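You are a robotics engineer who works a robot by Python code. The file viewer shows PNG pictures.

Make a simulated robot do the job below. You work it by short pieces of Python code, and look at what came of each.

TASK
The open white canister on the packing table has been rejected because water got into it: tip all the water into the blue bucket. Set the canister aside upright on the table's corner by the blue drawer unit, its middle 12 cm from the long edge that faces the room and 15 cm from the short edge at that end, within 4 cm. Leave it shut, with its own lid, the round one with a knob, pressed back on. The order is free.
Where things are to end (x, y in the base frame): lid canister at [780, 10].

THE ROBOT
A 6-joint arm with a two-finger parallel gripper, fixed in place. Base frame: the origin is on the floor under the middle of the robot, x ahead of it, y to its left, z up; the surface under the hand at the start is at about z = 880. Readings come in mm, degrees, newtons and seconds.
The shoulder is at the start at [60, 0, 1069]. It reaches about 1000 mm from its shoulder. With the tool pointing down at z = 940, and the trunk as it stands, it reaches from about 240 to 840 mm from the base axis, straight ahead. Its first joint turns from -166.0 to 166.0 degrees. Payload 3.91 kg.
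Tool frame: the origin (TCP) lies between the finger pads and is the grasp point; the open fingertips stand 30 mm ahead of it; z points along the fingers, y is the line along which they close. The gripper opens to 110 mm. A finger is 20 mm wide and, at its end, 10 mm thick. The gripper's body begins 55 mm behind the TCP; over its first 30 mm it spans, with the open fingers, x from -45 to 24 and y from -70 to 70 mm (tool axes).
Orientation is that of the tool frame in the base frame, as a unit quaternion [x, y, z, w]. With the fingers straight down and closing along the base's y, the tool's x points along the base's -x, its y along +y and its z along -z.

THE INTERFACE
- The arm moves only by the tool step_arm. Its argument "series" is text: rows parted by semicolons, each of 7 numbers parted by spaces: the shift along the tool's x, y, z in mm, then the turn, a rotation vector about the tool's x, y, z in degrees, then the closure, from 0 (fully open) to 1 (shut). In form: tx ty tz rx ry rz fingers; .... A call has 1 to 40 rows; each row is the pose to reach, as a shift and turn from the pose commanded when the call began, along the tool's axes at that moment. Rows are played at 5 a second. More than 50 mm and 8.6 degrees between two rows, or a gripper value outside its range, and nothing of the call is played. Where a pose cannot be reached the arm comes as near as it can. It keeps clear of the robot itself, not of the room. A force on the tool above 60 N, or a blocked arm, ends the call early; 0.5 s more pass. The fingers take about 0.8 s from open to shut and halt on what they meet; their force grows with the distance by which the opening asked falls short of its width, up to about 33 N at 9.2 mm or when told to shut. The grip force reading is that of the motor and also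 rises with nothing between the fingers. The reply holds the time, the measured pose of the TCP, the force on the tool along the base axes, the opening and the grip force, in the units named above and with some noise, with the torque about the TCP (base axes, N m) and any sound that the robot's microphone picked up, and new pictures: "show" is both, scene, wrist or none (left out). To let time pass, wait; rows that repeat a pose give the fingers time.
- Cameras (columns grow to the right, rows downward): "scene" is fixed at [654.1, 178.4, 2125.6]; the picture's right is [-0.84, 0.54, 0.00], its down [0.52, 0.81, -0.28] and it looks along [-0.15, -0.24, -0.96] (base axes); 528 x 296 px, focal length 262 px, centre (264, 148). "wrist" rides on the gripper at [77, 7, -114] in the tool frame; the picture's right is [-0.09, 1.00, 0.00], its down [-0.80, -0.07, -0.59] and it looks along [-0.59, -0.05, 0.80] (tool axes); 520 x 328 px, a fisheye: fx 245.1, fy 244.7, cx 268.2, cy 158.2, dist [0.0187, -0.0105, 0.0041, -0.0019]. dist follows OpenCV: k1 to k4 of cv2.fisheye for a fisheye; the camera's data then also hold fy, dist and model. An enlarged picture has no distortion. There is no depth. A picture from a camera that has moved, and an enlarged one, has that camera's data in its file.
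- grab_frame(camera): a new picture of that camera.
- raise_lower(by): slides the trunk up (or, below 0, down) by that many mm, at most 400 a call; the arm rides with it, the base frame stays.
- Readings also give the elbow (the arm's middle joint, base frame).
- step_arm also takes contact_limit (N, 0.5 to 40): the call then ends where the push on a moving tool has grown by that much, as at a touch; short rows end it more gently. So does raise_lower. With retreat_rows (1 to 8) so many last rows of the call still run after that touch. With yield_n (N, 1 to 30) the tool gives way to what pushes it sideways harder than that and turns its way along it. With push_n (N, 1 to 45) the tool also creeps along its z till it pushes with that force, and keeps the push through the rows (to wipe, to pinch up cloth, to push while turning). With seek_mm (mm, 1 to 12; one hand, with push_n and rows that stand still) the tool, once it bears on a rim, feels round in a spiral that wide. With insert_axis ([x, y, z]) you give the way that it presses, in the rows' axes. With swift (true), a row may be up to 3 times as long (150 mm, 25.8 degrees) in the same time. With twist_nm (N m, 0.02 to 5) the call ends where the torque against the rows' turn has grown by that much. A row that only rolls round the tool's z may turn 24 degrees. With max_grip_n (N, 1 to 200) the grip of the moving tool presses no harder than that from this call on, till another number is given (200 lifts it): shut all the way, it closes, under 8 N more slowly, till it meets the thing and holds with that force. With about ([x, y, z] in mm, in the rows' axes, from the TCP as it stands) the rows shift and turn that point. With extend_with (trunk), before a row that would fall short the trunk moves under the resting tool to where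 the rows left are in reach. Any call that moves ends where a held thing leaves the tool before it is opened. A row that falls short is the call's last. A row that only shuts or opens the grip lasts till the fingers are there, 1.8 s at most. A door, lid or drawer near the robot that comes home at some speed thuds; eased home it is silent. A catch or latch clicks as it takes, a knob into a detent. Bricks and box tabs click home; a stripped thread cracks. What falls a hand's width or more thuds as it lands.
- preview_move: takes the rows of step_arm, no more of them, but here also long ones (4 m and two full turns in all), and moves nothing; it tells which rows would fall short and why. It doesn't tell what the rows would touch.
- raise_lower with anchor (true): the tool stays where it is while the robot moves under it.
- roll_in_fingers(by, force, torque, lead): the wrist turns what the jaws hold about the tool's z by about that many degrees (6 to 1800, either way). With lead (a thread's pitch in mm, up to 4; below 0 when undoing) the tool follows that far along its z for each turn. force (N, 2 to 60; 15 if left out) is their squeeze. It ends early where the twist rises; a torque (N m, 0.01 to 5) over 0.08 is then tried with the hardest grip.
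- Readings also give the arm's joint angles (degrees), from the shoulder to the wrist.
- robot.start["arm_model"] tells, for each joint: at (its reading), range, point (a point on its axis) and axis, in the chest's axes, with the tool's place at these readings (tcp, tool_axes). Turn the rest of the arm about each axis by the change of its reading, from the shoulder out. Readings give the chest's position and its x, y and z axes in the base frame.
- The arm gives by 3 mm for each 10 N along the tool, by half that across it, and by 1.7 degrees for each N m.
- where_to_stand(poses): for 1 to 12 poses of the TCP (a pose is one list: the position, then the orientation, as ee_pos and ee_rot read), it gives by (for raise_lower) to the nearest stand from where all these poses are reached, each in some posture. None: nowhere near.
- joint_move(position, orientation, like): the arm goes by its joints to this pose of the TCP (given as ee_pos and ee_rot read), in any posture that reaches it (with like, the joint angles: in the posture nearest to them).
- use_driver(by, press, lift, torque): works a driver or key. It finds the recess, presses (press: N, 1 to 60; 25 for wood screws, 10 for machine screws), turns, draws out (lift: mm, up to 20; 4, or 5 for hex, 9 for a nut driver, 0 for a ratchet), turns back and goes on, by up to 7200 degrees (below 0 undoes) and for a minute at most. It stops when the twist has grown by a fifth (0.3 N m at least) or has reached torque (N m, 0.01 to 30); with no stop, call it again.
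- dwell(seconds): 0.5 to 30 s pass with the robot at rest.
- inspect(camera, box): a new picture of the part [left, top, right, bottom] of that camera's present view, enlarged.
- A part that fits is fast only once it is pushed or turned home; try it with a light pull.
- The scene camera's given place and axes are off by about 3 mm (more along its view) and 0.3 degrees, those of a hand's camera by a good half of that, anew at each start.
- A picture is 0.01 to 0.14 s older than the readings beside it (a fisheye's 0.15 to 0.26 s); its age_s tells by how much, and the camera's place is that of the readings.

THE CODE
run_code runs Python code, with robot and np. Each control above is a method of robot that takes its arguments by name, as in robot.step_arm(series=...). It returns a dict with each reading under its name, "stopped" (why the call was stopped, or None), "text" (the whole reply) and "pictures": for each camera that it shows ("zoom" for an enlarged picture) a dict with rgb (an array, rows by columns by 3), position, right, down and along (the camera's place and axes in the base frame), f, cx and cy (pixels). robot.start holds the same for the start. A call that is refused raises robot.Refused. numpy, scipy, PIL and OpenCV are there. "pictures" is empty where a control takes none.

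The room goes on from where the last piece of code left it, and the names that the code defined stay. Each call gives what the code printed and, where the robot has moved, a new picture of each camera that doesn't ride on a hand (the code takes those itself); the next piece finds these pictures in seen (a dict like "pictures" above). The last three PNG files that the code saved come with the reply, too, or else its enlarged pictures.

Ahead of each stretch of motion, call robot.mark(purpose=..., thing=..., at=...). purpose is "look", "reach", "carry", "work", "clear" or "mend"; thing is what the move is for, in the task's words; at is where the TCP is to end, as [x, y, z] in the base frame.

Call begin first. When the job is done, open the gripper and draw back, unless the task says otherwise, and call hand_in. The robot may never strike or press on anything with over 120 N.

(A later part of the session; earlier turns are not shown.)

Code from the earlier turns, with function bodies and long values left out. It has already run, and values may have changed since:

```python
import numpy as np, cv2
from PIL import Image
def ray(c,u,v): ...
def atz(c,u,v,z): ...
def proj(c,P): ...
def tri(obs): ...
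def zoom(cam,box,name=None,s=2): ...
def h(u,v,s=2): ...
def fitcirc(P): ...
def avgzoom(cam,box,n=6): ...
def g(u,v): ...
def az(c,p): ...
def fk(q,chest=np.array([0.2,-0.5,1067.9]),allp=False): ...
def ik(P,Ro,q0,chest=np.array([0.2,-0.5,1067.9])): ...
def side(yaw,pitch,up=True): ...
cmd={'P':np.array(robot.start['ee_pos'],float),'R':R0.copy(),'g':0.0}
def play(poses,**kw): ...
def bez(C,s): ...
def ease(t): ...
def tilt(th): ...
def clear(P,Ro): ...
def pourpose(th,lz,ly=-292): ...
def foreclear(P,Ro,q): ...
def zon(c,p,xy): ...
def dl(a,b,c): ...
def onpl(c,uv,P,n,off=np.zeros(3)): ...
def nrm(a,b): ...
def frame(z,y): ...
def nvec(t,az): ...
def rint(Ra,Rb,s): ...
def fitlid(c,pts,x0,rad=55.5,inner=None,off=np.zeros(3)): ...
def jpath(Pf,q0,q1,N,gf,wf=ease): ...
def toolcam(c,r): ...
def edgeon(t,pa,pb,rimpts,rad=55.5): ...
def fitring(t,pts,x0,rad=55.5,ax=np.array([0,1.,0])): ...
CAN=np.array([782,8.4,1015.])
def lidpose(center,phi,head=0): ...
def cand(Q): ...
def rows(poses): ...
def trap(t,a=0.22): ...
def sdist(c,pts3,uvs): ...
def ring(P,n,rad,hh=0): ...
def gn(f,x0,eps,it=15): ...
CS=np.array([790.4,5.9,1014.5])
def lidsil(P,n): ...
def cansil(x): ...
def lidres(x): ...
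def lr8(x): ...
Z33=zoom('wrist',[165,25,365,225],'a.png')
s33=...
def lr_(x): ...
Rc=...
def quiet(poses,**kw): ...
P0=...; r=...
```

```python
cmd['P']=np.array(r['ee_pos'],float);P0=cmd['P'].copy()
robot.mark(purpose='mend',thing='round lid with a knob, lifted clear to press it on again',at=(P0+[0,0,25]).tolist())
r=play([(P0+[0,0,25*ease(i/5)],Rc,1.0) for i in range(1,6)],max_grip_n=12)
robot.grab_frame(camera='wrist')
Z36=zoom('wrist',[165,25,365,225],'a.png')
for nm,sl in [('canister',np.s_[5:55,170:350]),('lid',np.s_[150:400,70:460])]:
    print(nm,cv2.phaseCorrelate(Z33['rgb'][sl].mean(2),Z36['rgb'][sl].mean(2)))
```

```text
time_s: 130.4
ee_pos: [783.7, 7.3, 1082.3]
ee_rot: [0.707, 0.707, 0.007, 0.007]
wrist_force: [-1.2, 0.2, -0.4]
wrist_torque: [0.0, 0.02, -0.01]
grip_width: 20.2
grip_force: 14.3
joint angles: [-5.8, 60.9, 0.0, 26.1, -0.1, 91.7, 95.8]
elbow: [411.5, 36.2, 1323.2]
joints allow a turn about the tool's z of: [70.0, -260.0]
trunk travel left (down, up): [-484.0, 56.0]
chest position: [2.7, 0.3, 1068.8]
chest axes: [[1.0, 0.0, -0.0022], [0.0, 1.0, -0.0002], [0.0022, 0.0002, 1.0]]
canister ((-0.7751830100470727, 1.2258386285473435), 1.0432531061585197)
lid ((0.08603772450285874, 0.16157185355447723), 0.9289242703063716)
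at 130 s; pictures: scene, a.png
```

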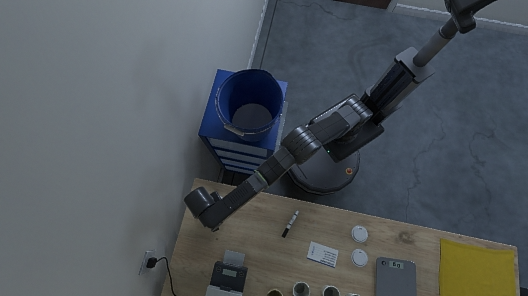

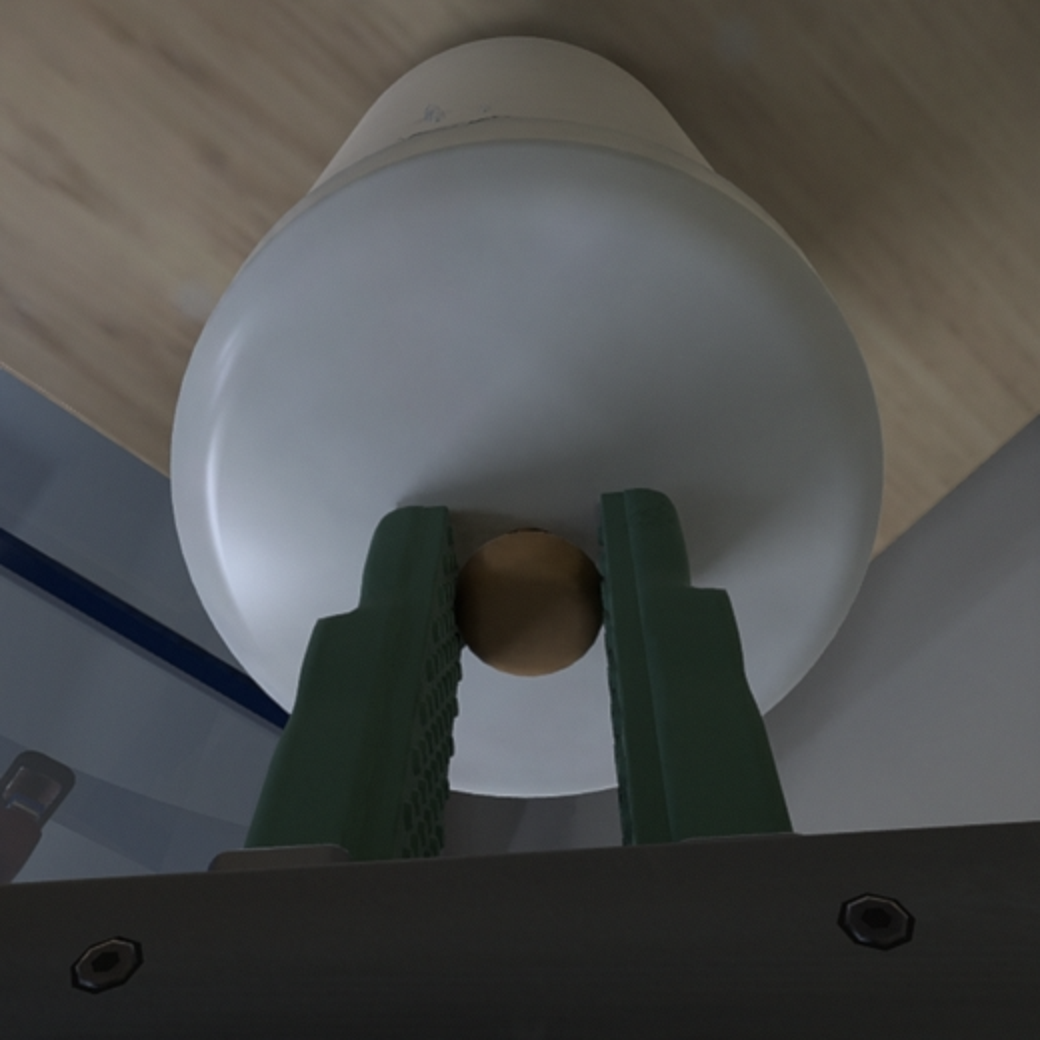

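```python
b36=[(365,113),(397,80),(457,46),(518,36),(582,48),(632,78),(670,118),(315,184),(340,146),(712,167),(690,140)]
xb,e=gn(lambda x:sdist(Z36,cansil(np.r_[x,1010]),b36),CAN[:2],[.2,.2]);print('can',xb,e)
def lr_(x):
    n=nrm(*x[3:]);return np.r_[sdist(Z36,lidsil(x[:3],n),s33),2*(proj(Z36,x[:3]+38.5*n)[0]-h(530,603.5))]
xl2,e=gn(lr_,[782,6,1026,0.001,0.001],[.2,.2,.2,.003,.003]);print('lid',xl2[:3],np.degrees(np.arctan(xl2[3:])))
dx=np.clip(xb-xl2[:2],-2,2);print(dx)
cmd['P']=np.array(r['ee_pos'],float);P0=cmd['P'].copy()
robot.mark(purpose='work',thing='round lid with a knob, pressed on the canister',at=[782,7.5,1058])
r=play([(P0+[dx[0],dx[1],-d],Rc,1.0) for d in (2,6,10,14,18,21,23,24.5)],contact_limit=6)
if r['ee_pos'][2]<1062:
    P0=cmd['P'].copy();Rc=cmd['R'].copy()
    r=play([(P0,Rc,1.0)]*10,push_n=30,max_grip_n=25)
    cmd['P']=np.array(r['ee_pos'],float)
Z37=zoom('wrist',[165,25,365,225],'a.png')
```

```text
can [781.1   7.5] [-0.4  0.   0.1  0.1  0.   0.7  0.7  0.6 -0.6 -0.8 -0.4]
lid [ 782.1    6.8 1027. ] [-0.1  0.4]
[-0.9  0.6]
time_s: 132.3
ee_pos: [781.4, 8.0, 1059.2]
ee_rot: [0.707, 0.707, 0.007, 0.007]
wrist_force: [0.0, 0.4, -0.5]
wrist_torque: [0.0, 0.0, 0.02]
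grip_width: 20.2
grip_force: 14.6
joint angles: [-5.8, 61.2, 0.0, 29.5, -0.1, 88.1, 95.8]
elbow: [414.6, 34.6, 1321.1]
joints allow a turn about the tool's z of: [70.0, -260.0]
trunk travel left (down, up): [-484.0, 56.0]
chest position: [2.7, 0.3, 1068.8]
chest axes: [[1.0, 0.0, -0.0022], [0.0, 1.0, -0.0002], [0.0022, 0.0002, 1.0]]
time_s: 134.5
ee_pos: [782.1, 7.3, 1056.7]
ee_rot: [0.707, 0.707, 0.008, 0.008]
wrist_force: [0.4, -0.6, 29.3]
mean force: [0.43, -0.68, 24.19]
wrist_torque: [0.02, 0.32, 0.01]
grip_width: 19.7
grip_force: 25.5
joint angles: [-5.8, 61.7, 0.0, 29.1, -0.2, 87.9, 95.8]
elbow: [411.9, 33.4, 1317.1]
joints allow a turn about the tool's z of: [70.0, -260.0]
trunk travel left (down, up): [-484.0, 56.0]
chest position: [-0.9, -0.6, 1068.2]
chest axes: [[1.0, 0.0, 0.0005], [0.0, 1.0, -0.0001], [-0.0005, 0.0001, 1.0]]
heard: snap
at 135 s; pictures: scene, a.png
```

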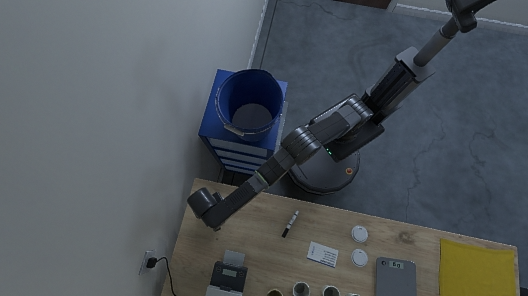

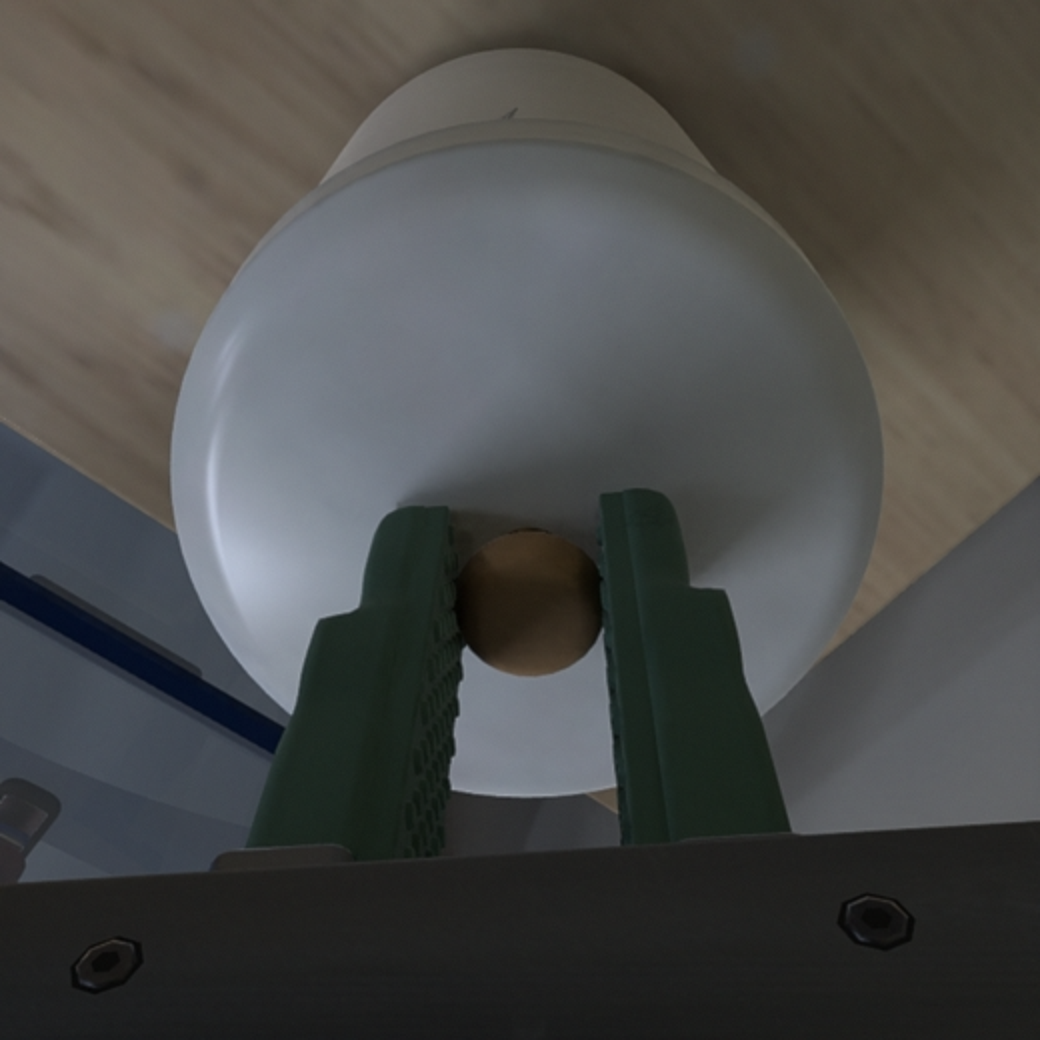

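```python
E=np.array([680,85,1160.])
robot.mark(purpose='clear',thing='round lid with a knob',at=E.tolist())
cmd['P']=np.array(r['ee_pos'],float)-[0,0,16];P0=cmd['P'].copy()
r=play([(P0+[0,0,d],Rc,1.0) for d in (4,9,13,13)]+[(P0+[0,0,13],Rc,0.55)])
if r['stopped'] is None and 'pop' not in r['text'] and r['grip_width']>40:
    P0=cmd['P'].copy();C=[P0,P0+[0,0,70],[745,35,1150],E]
    r=play([(bez(C,ease(i/11)),Rc,0.55*(1-ease(i/11))) for i in range(1,12)])
W38=robot.grab_frame(camera='wrist')['pictures']['wrist']
uv=proj(W38,[781,7,990])[0];print(uv)
Z38=zoom('wrist',[int(uv[0]-70),int(max(0,uv[1]-70)),int(min(520,uv[0]+70)),int(uv[1]+70)],'a.png')
Zs38=zoom('scene',[174,186,262,236],'b.png')
zoom('scene',[185,60,325,150],'c.png');
```

```text
time_s: 136.2
ee_pos: [782.2, 7.0, 1057.0]
ee_rot: [0.708, 0.706, 0.005, 0.007]
wrist_force: [-0.1, -0.2, -0.2]
mean force: [-0.28, 0.22, 9.15]
wrist_torque: [0.02, 0.02, 0.01]
grip_width: 41.1
grip_force: 1.2
joint angles: [-5.8, 61.4, 0.0, 29.3, -0.2, 88.3, 95.9]
elbow: [413.2, 35.0, 1319.9]
joints allow a turn about the tool's z of: [70.0, -260.0]
trunk travel left (down, up): [-484.0, 56.0]
chest position: [1.8, 0.0, 1068.9]
chest axes: [[1.0, -0.0001, -0.002], [0.0001, 1.0, -0.0001], [0.002, 0.0001, 1.0]]
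stops so far: 1, the hardest at 86 N
stopped in row 5: the force on the tool passed its limit at 86 N (the readings are from after the stop); the commanded pose is now the measured one
[266.6 100.9]
at 136 s; hardest force stop 86 N; pictures: scene, a.png, b.png, c.png
```

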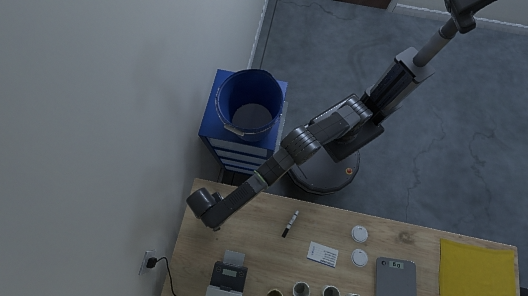

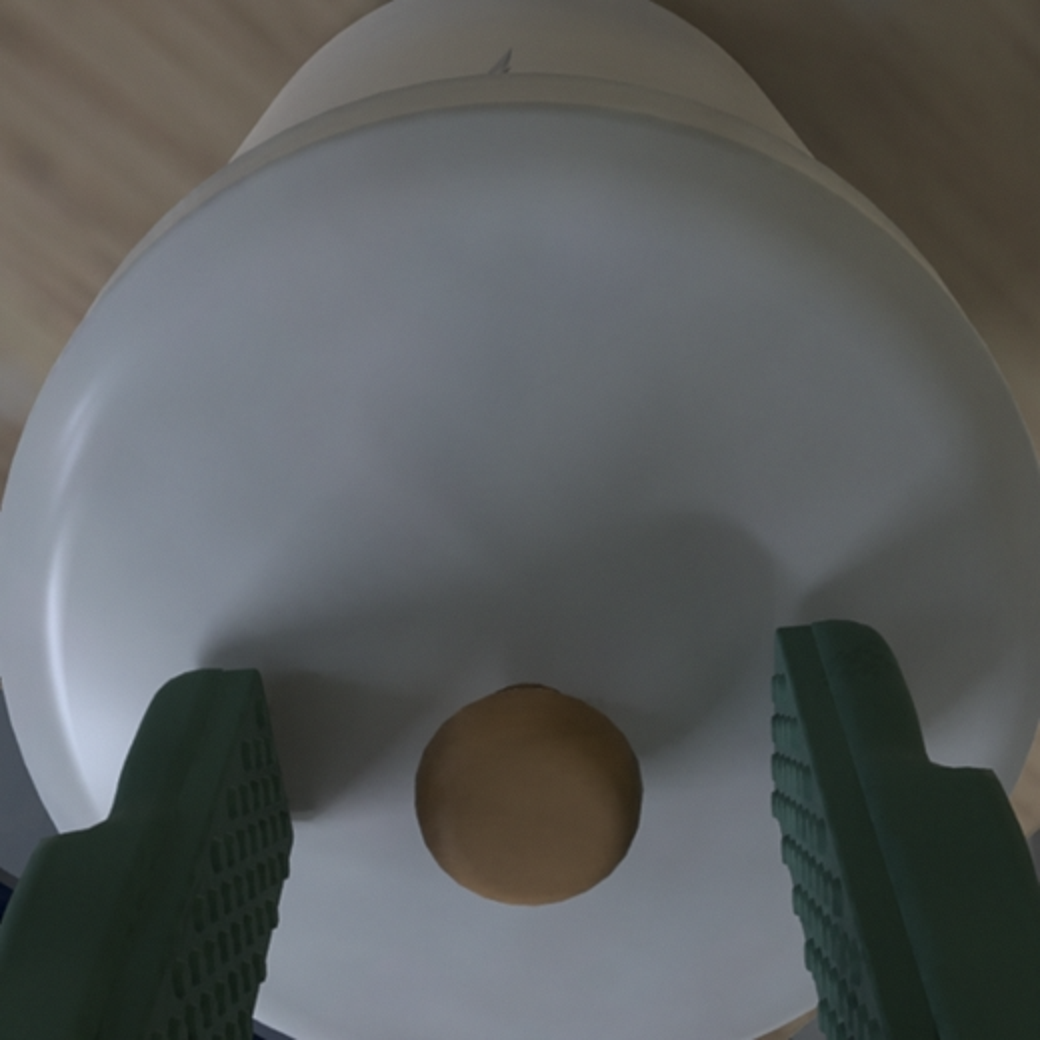

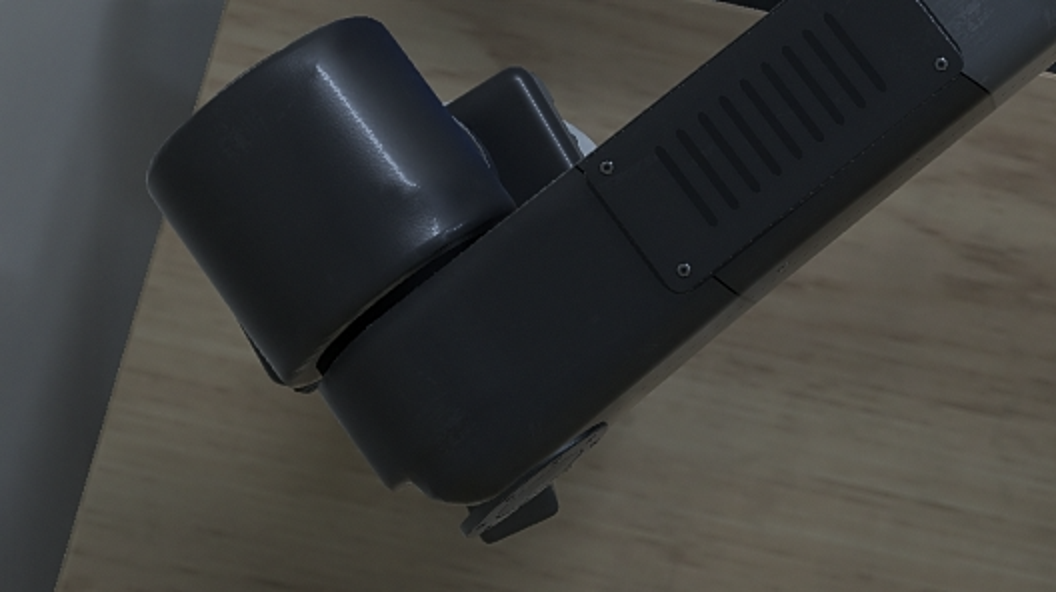

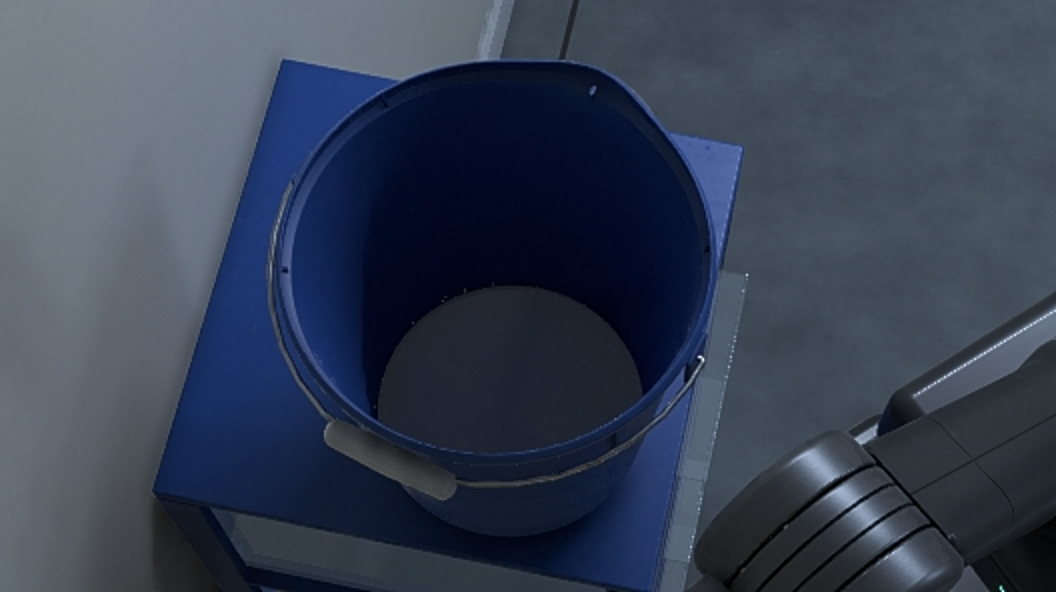

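```python
P0=cmd['P'].copy();Rc=cmd['R'].copy();C=[P0,P0+[0,0,70],[745,35,1150],E]
g0=1-41.1/110
robot.mark(purpose='clear',thing='round lid with a knob',at=E.tolist())
r=play([(bez(C,ease(i/12)),Rc,g0*(1-ease((i-3)/9))) for i in range(1,13)])
W38=robot.grab_frame(camera='wrist')['pictures']['wrist']
uv=proj(W38,[781,7,990])[0];print(uv)
Image.fromarray(W38['rgb']).resize((1040,656),Image.LANCZOS).save('a.png')
Zs38=zoom('scene',[174,186,262,236],'b.png')
zoom('scene',[150,160,390,296],'c.png');
```

```text
time_s: 139.0
ee_pos: [678.5, 83.9, 1162.0]
ee_rot: [0.708, 0.707, 0.008, 0.006]
wrist_force: [-0.2, 0.0, 0.8]
wrist_torque: [0.01, -0.01, -0.01]
grip_width: 110.1
grip_force: 0.1
joint angles: [-13.8, 42.9, 0.0, 47.2, -0.2, 88.7, 103.9]
elbow: [311.9, 58.7, 1419.1]
joints allow a turn about the tool's z of: [60.0, -270.0]
trunk travel left (down, up): [-484.0, 56.0]
chest position: [2.2, 0.4, 1068.0]
chest axes: [[1.0, 0.0, -0.0015], [0.0, 1.0, -0.0004], [0.0015, 0.0004, 1.0]]
stops so far: 1, the hardest at 86 N
[344.9 119.1]
at 139 s; pictures: scene, a.png, b.png, c.png
```

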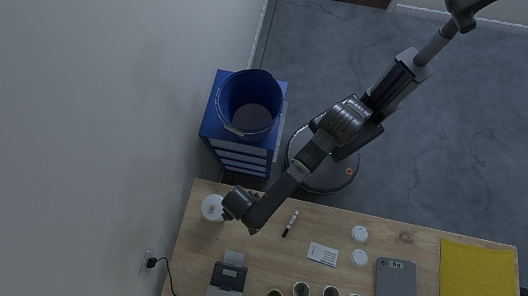

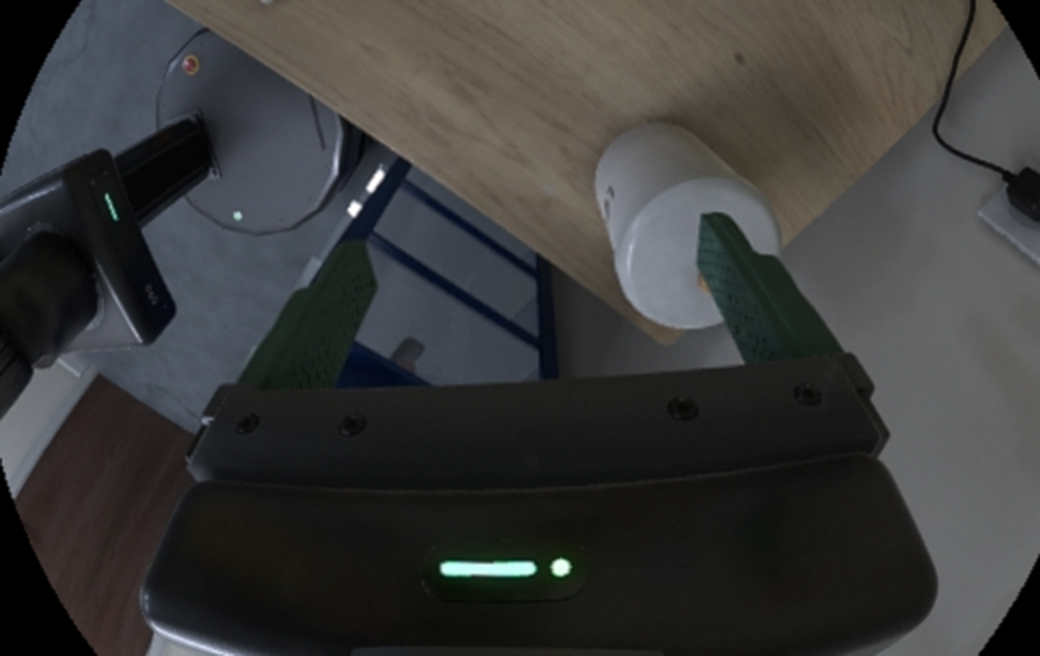

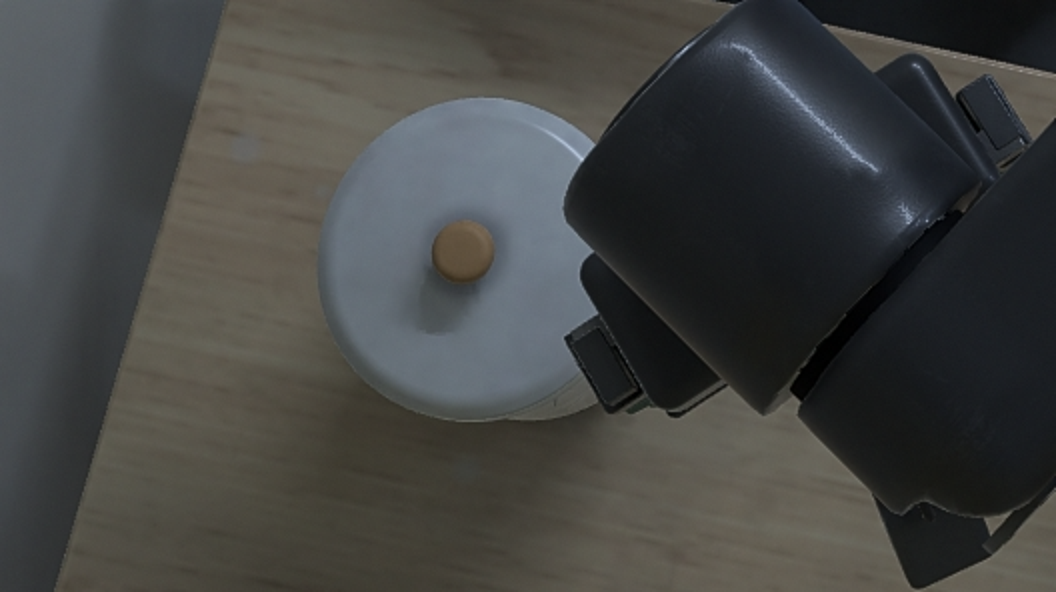

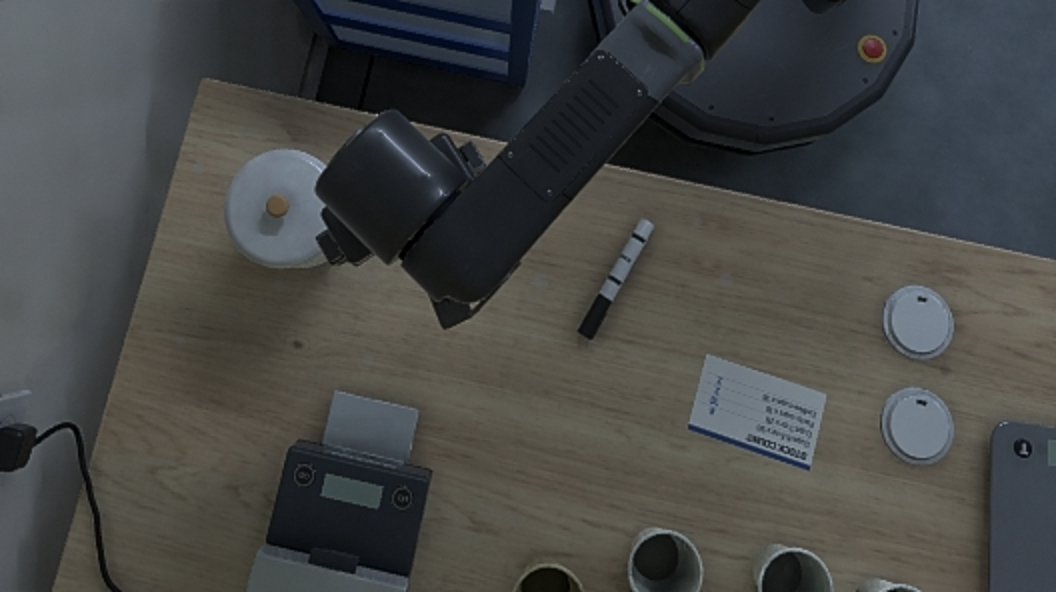

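```python
ls38=[(318,262),(337,183),(397,121),(478,97),(555,116),(350,355),(405,406),(470,422)]
def lr_(x):
    n=nrm(*x[2:]);P=CS+[x[0],x[1],-14.5];return np.r_[sdist(Zs38,lidsil(P,n),ls38),2*(proj(Zs38,P+38.5*n)[0]-h(463,251))]
x,e=gn(lr_,[0.1,0.1,.001,.001],[.2,.2,.003,.003]);print('offset',x[:2],'tilt',np.degrees(x[2:]),e)
c=CS[:2]+x[:2];print('from long, short edge',dl((716,0),(1055,73),c),dl((226,0),(55,591),c))
Z38=zoom('wrist',[290,58,400,168],'a.png')
```

```text
offset [ 0.  -0.4] tilt [ 0.8 -0.3] [ 0.1 -1.2 -0.3  0.7  1.4  2.3  0.1 -0.6  0.   0.1]
from long, short edge 119.9761733946896 151.27580800587066
at 139 s; pictures: a.png
```

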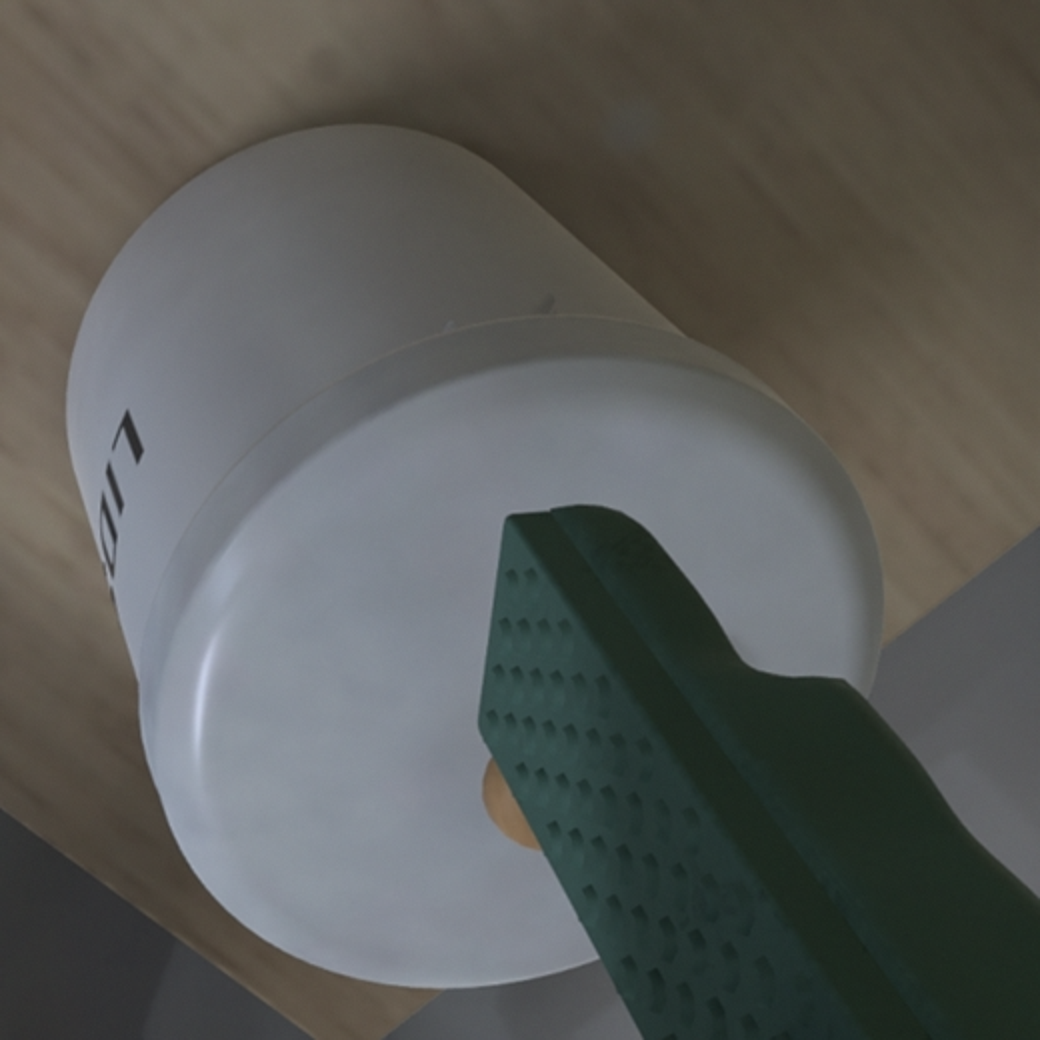

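Request:
hand_in()

```text
Handed in.
```

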